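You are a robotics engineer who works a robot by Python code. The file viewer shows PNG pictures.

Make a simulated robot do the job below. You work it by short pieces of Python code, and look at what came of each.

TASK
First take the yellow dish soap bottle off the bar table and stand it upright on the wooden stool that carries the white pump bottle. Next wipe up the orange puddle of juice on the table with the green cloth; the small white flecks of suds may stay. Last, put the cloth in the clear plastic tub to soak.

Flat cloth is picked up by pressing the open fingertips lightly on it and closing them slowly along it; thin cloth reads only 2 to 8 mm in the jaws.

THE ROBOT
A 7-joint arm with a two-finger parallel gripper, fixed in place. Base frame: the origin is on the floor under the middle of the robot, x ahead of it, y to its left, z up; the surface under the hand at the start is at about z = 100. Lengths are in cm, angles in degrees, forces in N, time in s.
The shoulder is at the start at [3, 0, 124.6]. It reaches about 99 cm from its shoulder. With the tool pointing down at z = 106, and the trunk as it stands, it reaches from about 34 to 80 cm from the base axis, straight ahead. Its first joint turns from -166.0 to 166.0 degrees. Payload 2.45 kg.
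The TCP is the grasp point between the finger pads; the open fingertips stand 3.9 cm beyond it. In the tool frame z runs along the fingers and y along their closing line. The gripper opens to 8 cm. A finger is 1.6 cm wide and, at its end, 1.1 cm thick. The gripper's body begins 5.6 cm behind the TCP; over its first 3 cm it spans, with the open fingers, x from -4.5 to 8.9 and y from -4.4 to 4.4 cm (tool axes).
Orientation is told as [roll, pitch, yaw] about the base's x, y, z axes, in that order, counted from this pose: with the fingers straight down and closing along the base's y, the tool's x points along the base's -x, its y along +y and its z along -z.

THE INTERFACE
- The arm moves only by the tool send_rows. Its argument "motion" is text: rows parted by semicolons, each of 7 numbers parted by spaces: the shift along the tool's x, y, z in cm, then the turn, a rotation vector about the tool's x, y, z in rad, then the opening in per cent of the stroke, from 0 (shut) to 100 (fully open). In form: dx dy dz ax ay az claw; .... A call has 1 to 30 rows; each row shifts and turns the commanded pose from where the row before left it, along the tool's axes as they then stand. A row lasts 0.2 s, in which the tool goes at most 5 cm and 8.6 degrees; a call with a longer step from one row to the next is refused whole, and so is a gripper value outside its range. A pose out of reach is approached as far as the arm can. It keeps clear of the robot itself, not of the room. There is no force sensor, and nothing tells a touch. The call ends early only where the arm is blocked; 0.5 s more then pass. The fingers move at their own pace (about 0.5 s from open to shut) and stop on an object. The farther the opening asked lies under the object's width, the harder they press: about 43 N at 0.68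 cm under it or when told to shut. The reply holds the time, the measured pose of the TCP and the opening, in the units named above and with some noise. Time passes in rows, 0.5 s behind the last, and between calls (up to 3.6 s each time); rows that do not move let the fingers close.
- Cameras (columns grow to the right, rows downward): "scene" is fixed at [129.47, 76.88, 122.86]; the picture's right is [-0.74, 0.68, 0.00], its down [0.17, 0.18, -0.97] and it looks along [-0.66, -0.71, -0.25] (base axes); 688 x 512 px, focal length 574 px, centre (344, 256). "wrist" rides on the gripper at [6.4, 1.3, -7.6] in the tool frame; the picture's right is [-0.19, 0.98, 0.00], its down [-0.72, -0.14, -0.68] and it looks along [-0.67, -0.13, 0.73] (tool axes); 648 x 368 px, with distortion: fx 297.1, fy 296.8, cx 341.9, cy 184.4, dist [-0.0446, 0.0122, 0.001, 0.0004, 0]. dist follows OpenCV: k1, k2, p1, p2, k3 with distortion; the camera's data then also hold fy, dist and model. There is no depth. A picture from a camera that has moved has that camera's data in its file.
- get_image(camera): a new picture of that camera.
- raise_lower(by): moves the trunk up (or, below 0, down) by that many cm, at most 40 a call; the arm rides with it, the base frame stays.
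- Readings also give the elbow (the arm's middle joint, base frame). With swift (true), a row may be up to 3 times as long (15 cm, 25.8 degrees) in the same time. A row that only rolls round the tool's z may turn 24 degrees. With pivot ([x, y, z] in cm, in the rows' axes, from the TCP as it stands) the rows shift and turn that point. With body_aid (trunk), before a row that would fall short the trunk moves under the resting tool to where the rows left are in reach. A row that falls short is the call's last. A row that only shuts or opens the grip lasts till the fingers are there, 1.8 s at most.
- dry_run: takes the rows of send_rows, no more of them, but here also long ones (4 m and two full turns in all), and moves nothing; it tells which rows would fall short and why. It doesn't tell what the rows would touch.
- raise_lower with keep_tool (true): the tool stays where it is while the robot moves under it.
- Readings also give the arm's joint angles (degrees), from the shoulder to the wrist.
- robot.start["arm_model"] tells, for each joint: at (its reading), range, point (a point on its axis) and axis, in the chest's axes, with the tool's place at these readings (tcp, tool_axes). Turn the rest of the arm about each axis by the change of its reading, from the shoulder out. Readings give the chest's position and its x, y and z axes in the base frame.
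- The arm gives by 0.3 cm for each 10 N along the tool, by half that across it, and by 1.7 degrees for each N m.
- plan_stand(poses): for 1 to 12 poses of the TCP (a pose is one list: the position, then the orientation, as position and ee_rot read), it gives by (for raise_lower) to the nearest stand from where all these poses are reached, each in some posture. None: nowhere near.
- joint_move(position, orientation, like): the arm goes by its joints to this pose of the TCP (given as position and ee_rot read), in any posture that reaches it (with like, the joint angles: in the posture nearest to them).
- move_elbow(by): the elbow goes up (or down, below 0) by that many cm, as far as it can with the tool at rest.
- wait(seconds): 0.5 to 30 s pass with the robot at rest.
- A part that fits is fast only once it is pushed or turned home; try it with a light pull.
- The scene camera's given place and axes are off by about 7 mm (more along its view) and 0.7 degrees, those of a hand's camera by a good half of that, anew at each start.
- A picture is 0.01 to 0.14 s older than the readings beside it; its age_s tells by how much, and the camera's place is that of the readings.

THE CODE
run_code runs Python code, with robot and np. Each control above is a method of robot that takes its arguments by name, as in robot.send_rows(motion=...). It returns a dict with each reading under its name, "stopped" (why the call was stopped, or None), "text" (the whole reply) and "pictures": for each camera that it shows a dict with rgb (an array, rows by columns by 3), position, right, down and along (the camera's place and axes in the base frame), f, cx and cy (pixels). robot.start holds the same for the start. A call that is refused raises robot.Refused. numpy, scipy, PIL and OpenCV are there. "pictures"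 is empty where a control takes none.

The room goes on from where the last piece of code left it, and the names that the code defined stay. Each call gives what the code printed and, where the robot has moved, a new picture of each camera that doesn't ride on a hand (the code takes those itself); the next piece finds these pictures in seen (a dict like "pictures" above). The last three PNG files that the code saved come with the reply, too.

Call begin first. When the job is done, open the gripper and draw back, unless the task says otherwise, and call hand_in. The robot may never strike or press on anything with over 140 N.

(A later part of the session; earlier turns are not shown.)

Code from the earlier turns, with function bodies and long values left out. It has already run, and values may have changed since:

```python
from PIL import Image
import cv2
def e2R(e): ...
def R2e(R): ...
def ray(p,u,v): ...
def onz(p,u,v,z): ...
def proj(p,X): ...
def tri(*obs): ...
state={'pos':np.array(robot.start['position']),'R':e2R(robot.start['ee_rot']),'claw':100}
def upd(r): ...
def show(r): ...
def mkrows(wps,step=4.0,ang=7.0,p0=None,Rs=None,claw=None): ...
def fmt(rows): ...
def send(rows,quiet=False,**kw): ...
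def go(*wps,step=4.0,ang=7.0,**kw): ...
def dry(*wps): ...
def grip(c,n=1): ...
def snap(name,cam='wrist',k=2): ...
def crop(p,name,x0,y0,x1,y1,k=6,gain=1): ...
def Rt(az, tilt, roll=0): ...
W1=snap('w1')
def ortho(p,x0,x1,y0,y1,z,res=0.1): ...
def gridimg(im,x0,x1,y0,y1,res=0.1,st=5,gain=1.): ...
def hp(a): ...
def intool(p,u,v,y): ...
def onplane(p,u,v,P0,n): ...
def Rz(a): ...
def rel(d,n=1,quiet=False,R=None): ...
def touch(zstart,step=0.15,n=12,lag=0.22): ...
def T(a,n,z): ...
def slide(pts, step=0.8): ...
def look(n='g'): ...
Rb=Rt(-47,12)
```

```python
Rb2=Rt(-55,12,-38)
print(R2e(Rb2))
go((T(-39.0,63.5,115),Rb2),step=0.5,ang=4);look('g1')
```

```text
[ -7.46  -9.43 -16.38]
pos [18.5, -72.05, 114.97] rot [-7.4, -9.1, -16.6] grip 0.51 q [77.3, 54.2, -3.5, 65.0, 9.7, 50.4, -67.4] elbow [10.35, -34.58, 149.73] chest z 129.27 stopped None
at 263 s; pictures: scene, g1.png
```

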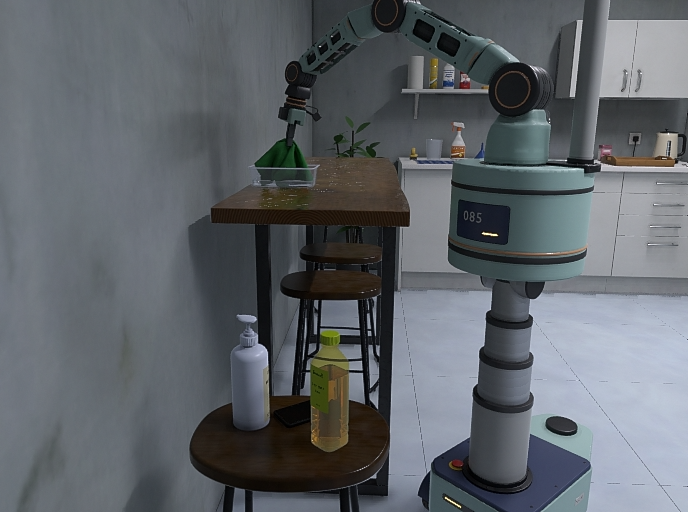

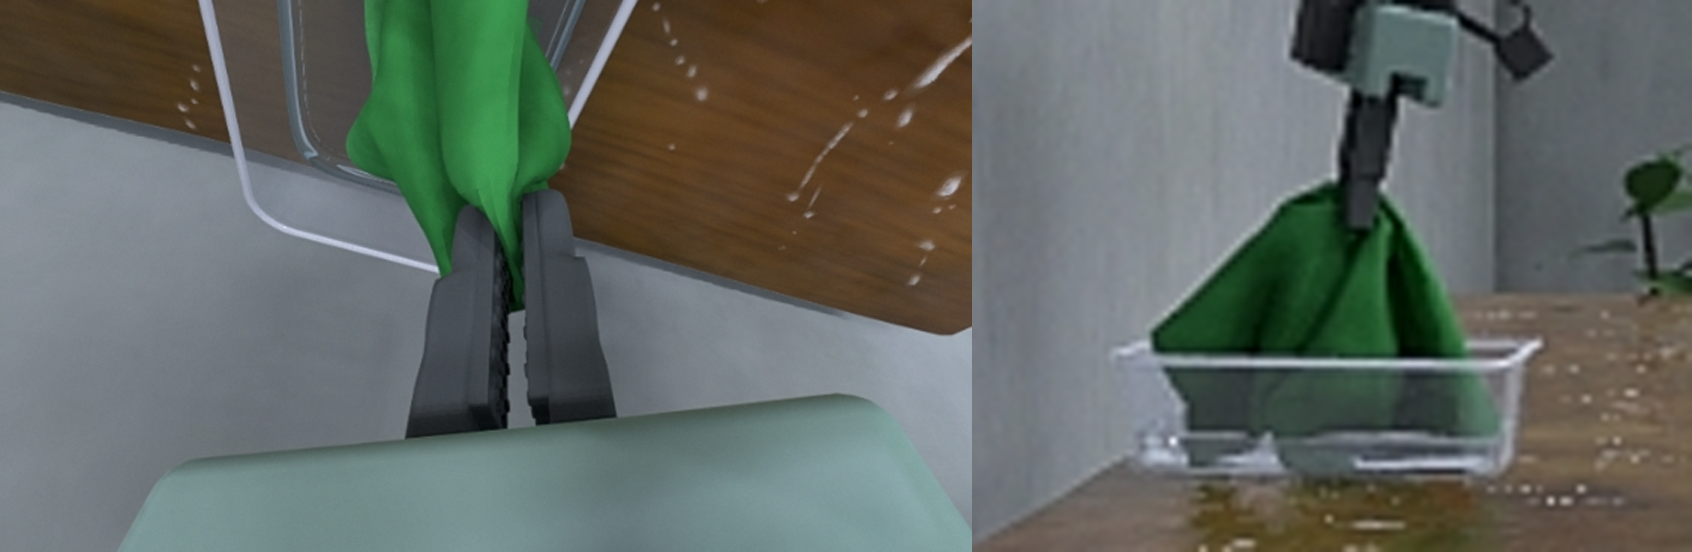

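```python
go((T(-42.0,63,112),Rb2),(T(-43.2,63.3,109.5),Rb2),step=0.5);look('g1')
go((T(-43.6,64.5,105.5),Rb2),step=0.5);look('g2')
```

```text
pos [15.56, -75.14, 109.68] rot [-7.5, -9.6, -16.3] grip 0.51 q [80.9, 62.5, -2.5, 57.0, 10.2, 50.0, -70.7] elbow [8.74, -37.26, 144.54] chest z 129.27 stopped None
pos [15.98, -76.26, 105.11] rot [-7.5, -9.6, -16.5] grip 0.51 q [80.7, 68.1, -2.4, 52.3, 10.2, 49.2, -70.2] elbow [8.85, -38.52, 140.76] chest z 129.27 stopped None
at 270 s; pictures: scene, g1.png, g2.png
```

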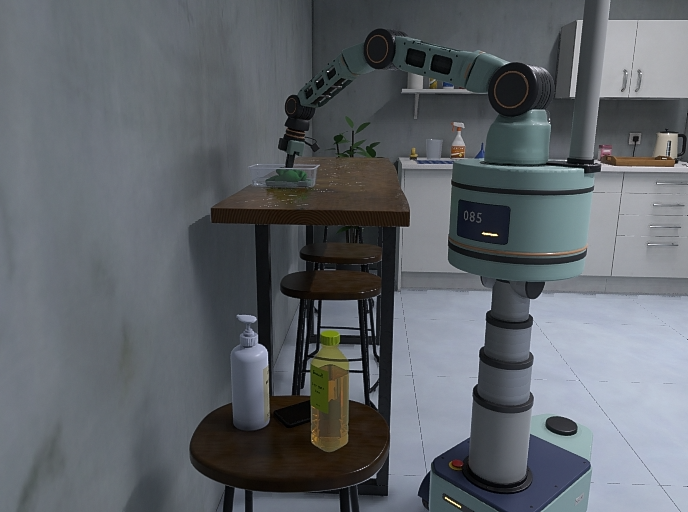

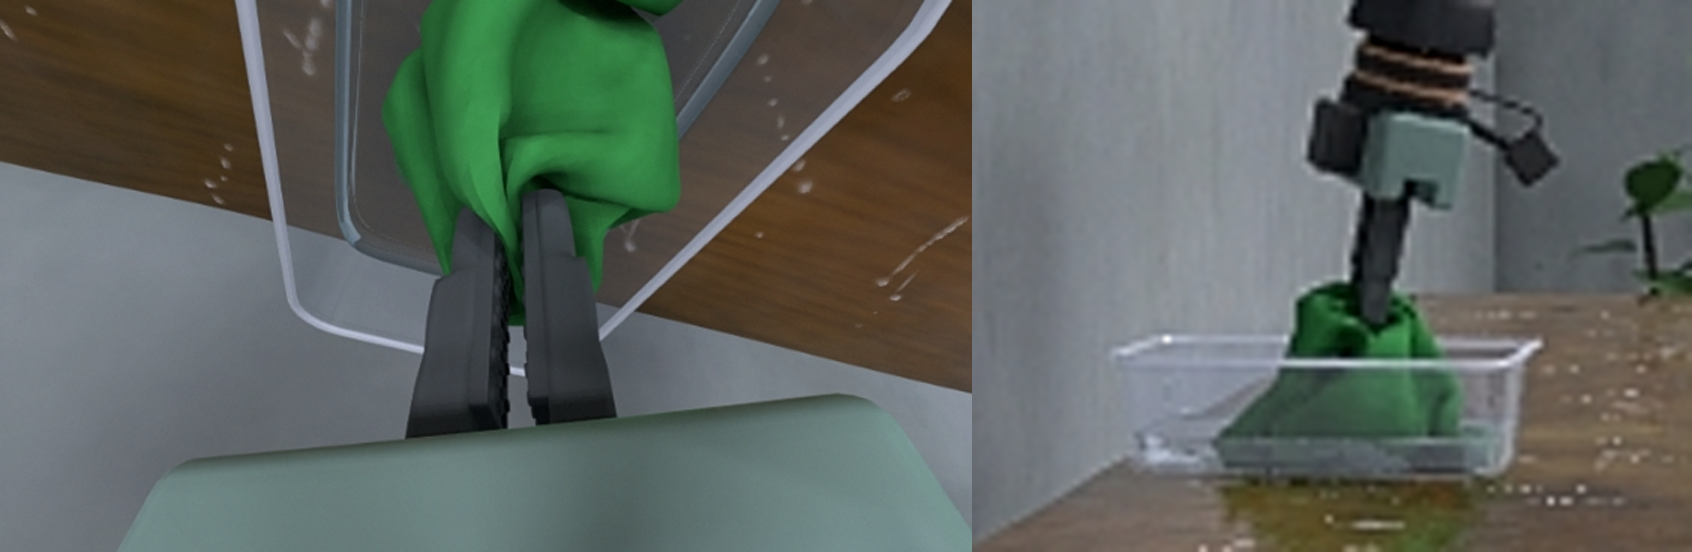

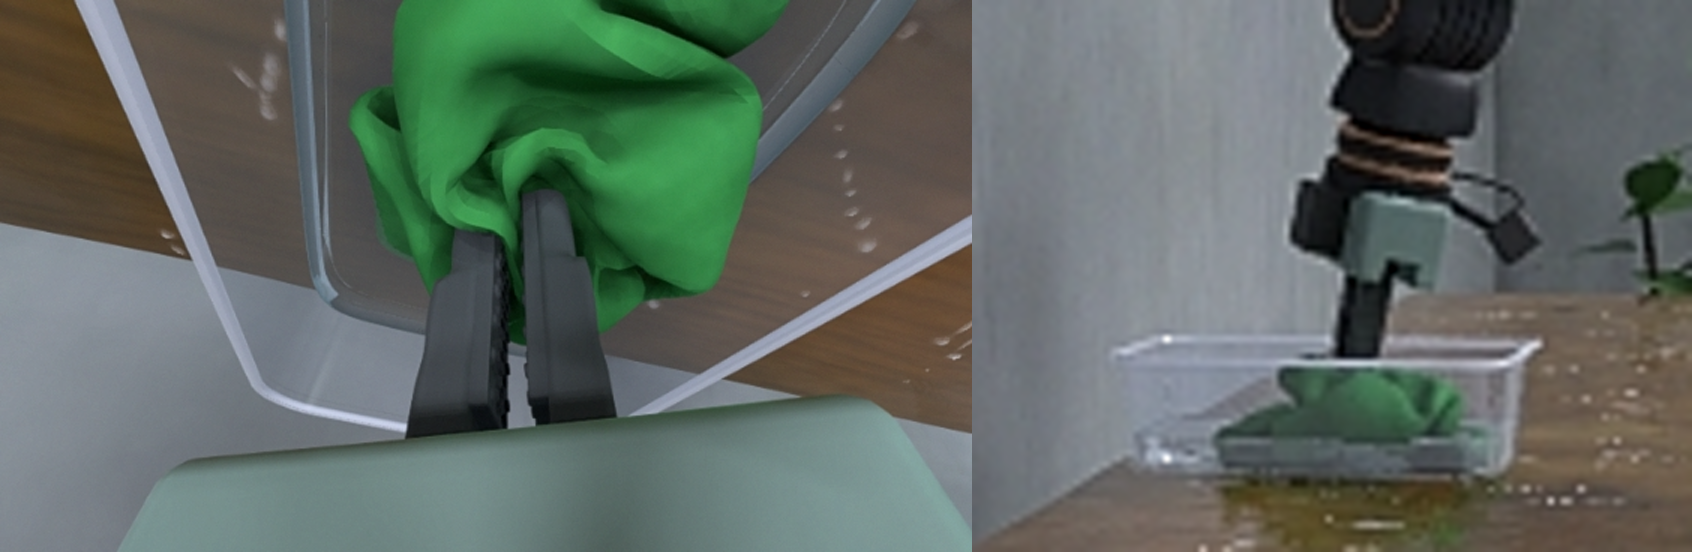

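```python
send([[0,0,0,0,0,0,c] for c in (12,20,28,36,44,50,50,50)]);state['claw']=50
look('g1')
P=state['pos'].copy()
go((P+[0,0,7],None),step=0.7)
go((P+[0,1,15],None),step=1.5)
look('g2')
```

```text
pos [16.19, -76.17, 105.33] rot [-7.0, -9.5, -16.4] grip 4.02 q [80.7, 68.4, -2.4, 51.4, 10.1, 50.1, -70.2] elbow [9.18, -39.06, 140.51] chest z 129.27 stopped None
pos [16.19, -76.02, 112.41] rot [-7.2, -9.4, -16.3] grip 4.02 q [80.4, 62.5, -2.7, 52.3, 9.6, 55.0, -69.2] elbow [9.28, -37.21, 144.62] chest z 129.27 stopped None
pos [16.01, -75.31, 120.21] rot [-7.2, -9.4, -16.3] grip 4.02 q [80.4, 56.2, -3.0, 52.5, 9.1, 61.1, -68.4] elbow [8.85, -35.25, 148.35] chest z 129.27 stopped None
at 287 s; pictures: scene, g1.png, g2.png
```

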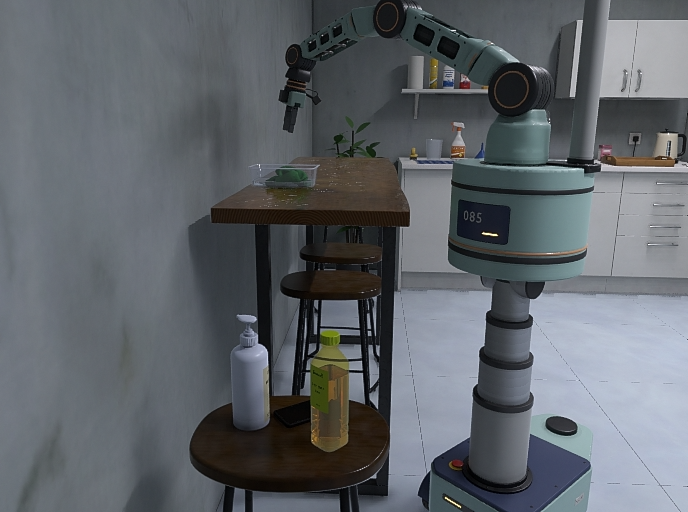

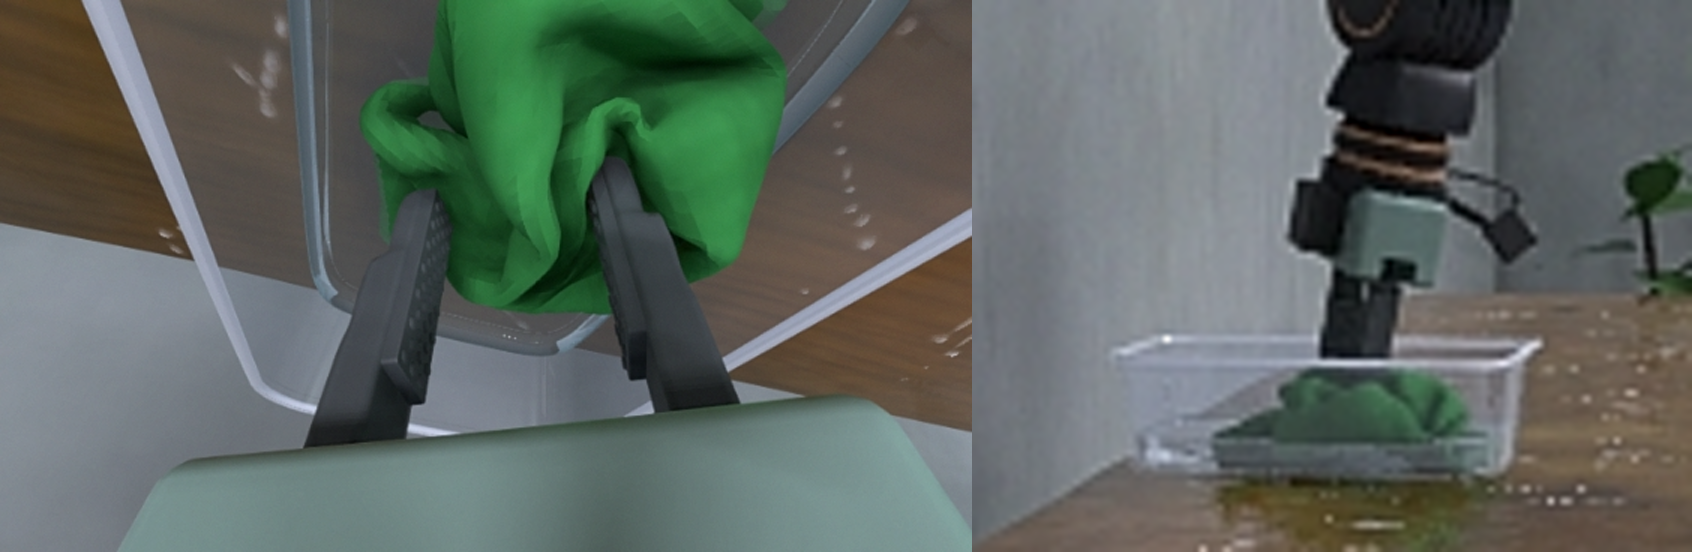

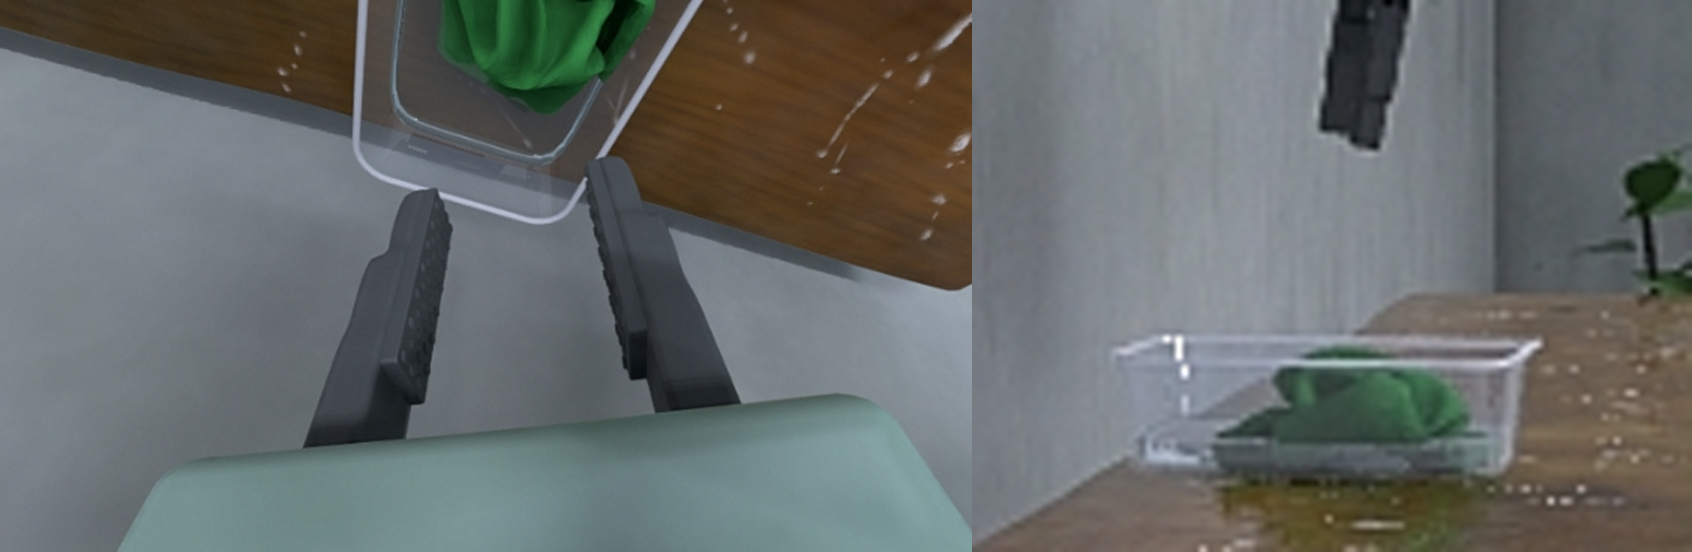

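```python
grip(100,3)
go(([10,-58,128],Rt(-65,-15)),step=3)
Wa=snap('wa')
go(([22,-38,136],Rt(-25,-15)),step=3)
robot.wait(seconds=2)
Wb=snap('wb')
box=(-12,38,-92,-35)
Image.fromarray(np.hstack([gridimg(ortho(p,*box,100.0,0.1),*box,0.1,gain=1.6) for p in (W1,Wb,Wa)])).save('o.png')
```

```text
pos [16.04, -75.34, 120.25] rot [-7.2, -9.4, -16.3] grip 8.0 q [80.4, 56.3, -3.0, 52.3, 9.1, 61.3, -68.4] elbow [8.85, -35.25, 148.35] chest z 129.27 stopped None
pos [10.15, -57.75, 127.94] rot [0.3, 14.7, -64.9] grip 8.0 q [69.6, 37.9, -19.5, 77.6, 6.8, 80.1, -23.7] elbow [11.6, -26.37, 159.05] chest z 129.27 stopped None
pos [21.85, -38.2, 136.27] rot [-0.2, 15.2, -25.0] grip 8.0 q [50.1, 10.7, -10.9, 104.8, -7.1, 77.1, -33.7] elbow [9.92, -9.01, 168.22] chest z 129.27 stopped None
at 294 s; pictures: scene, wa.png, wb.png, o.png
```

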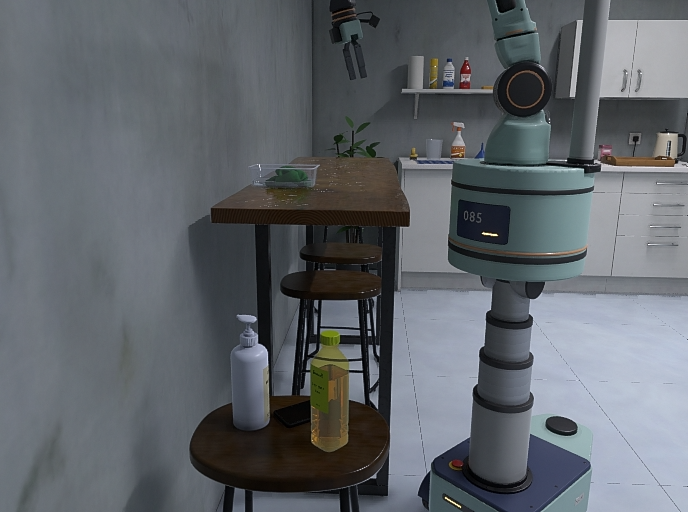

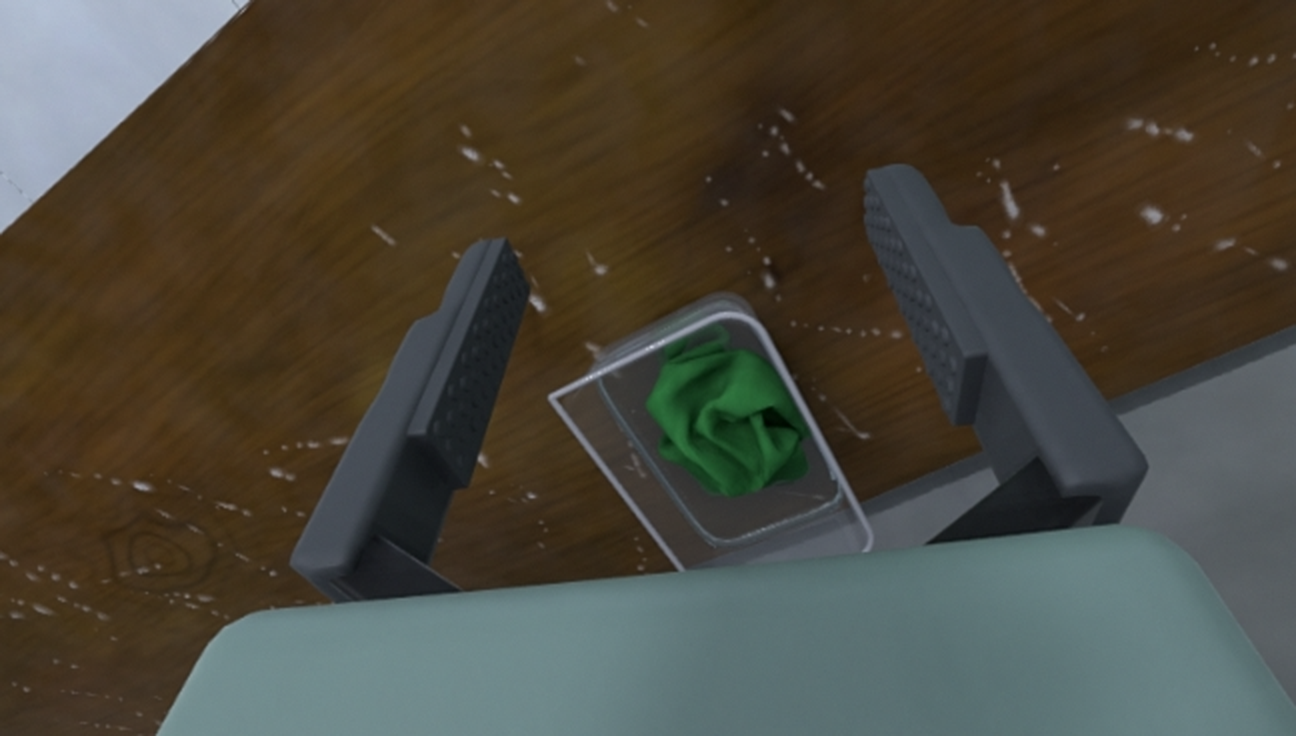

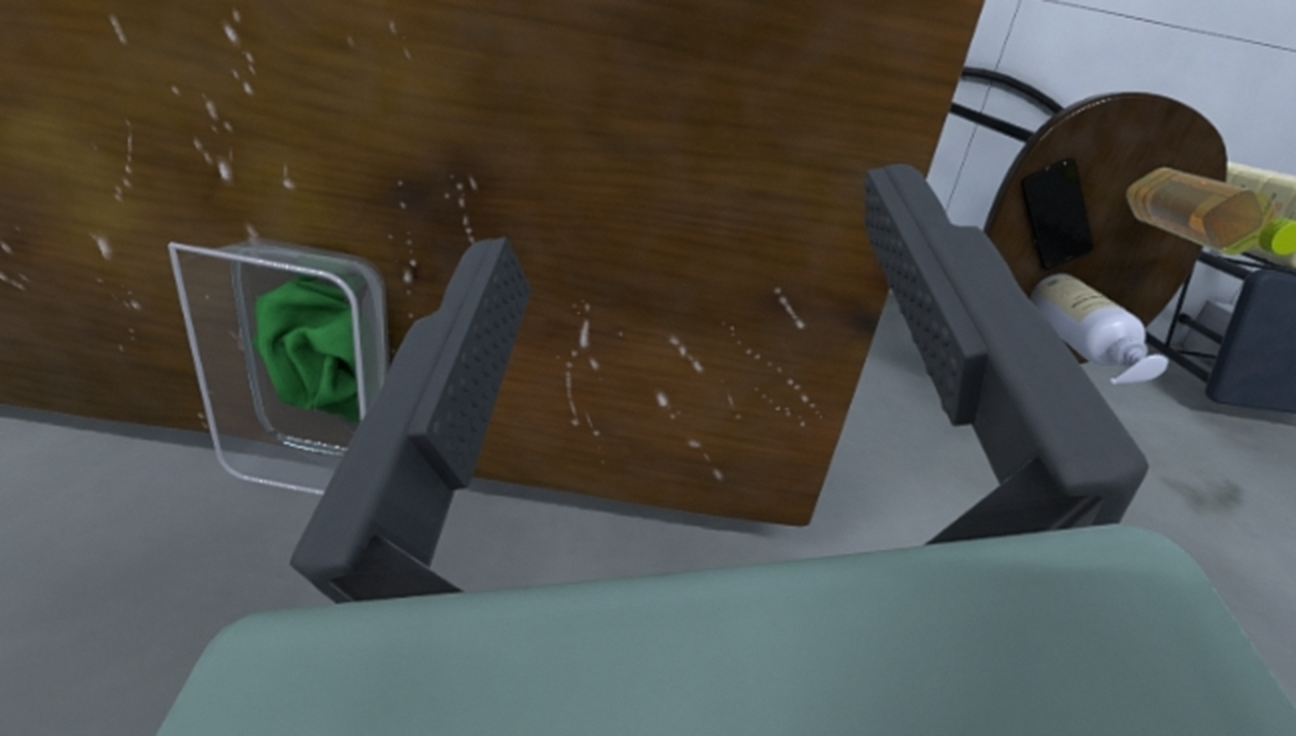

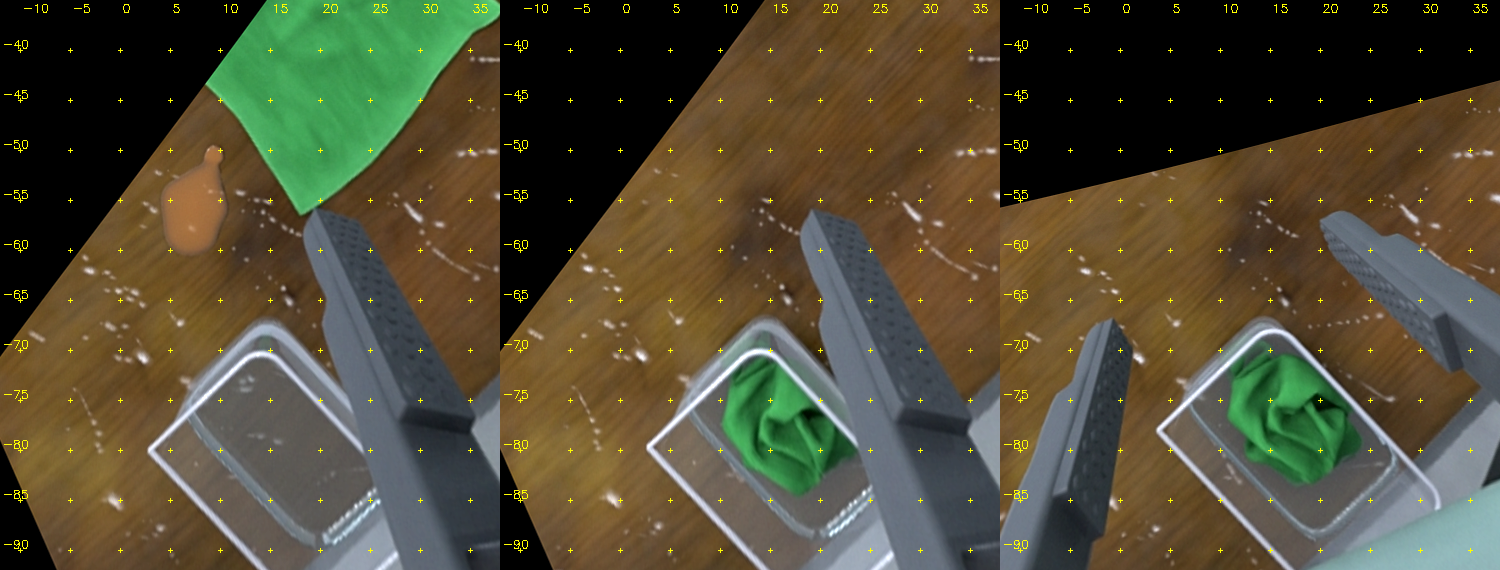

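Request:
hand_in()

```text
Handed in.
```

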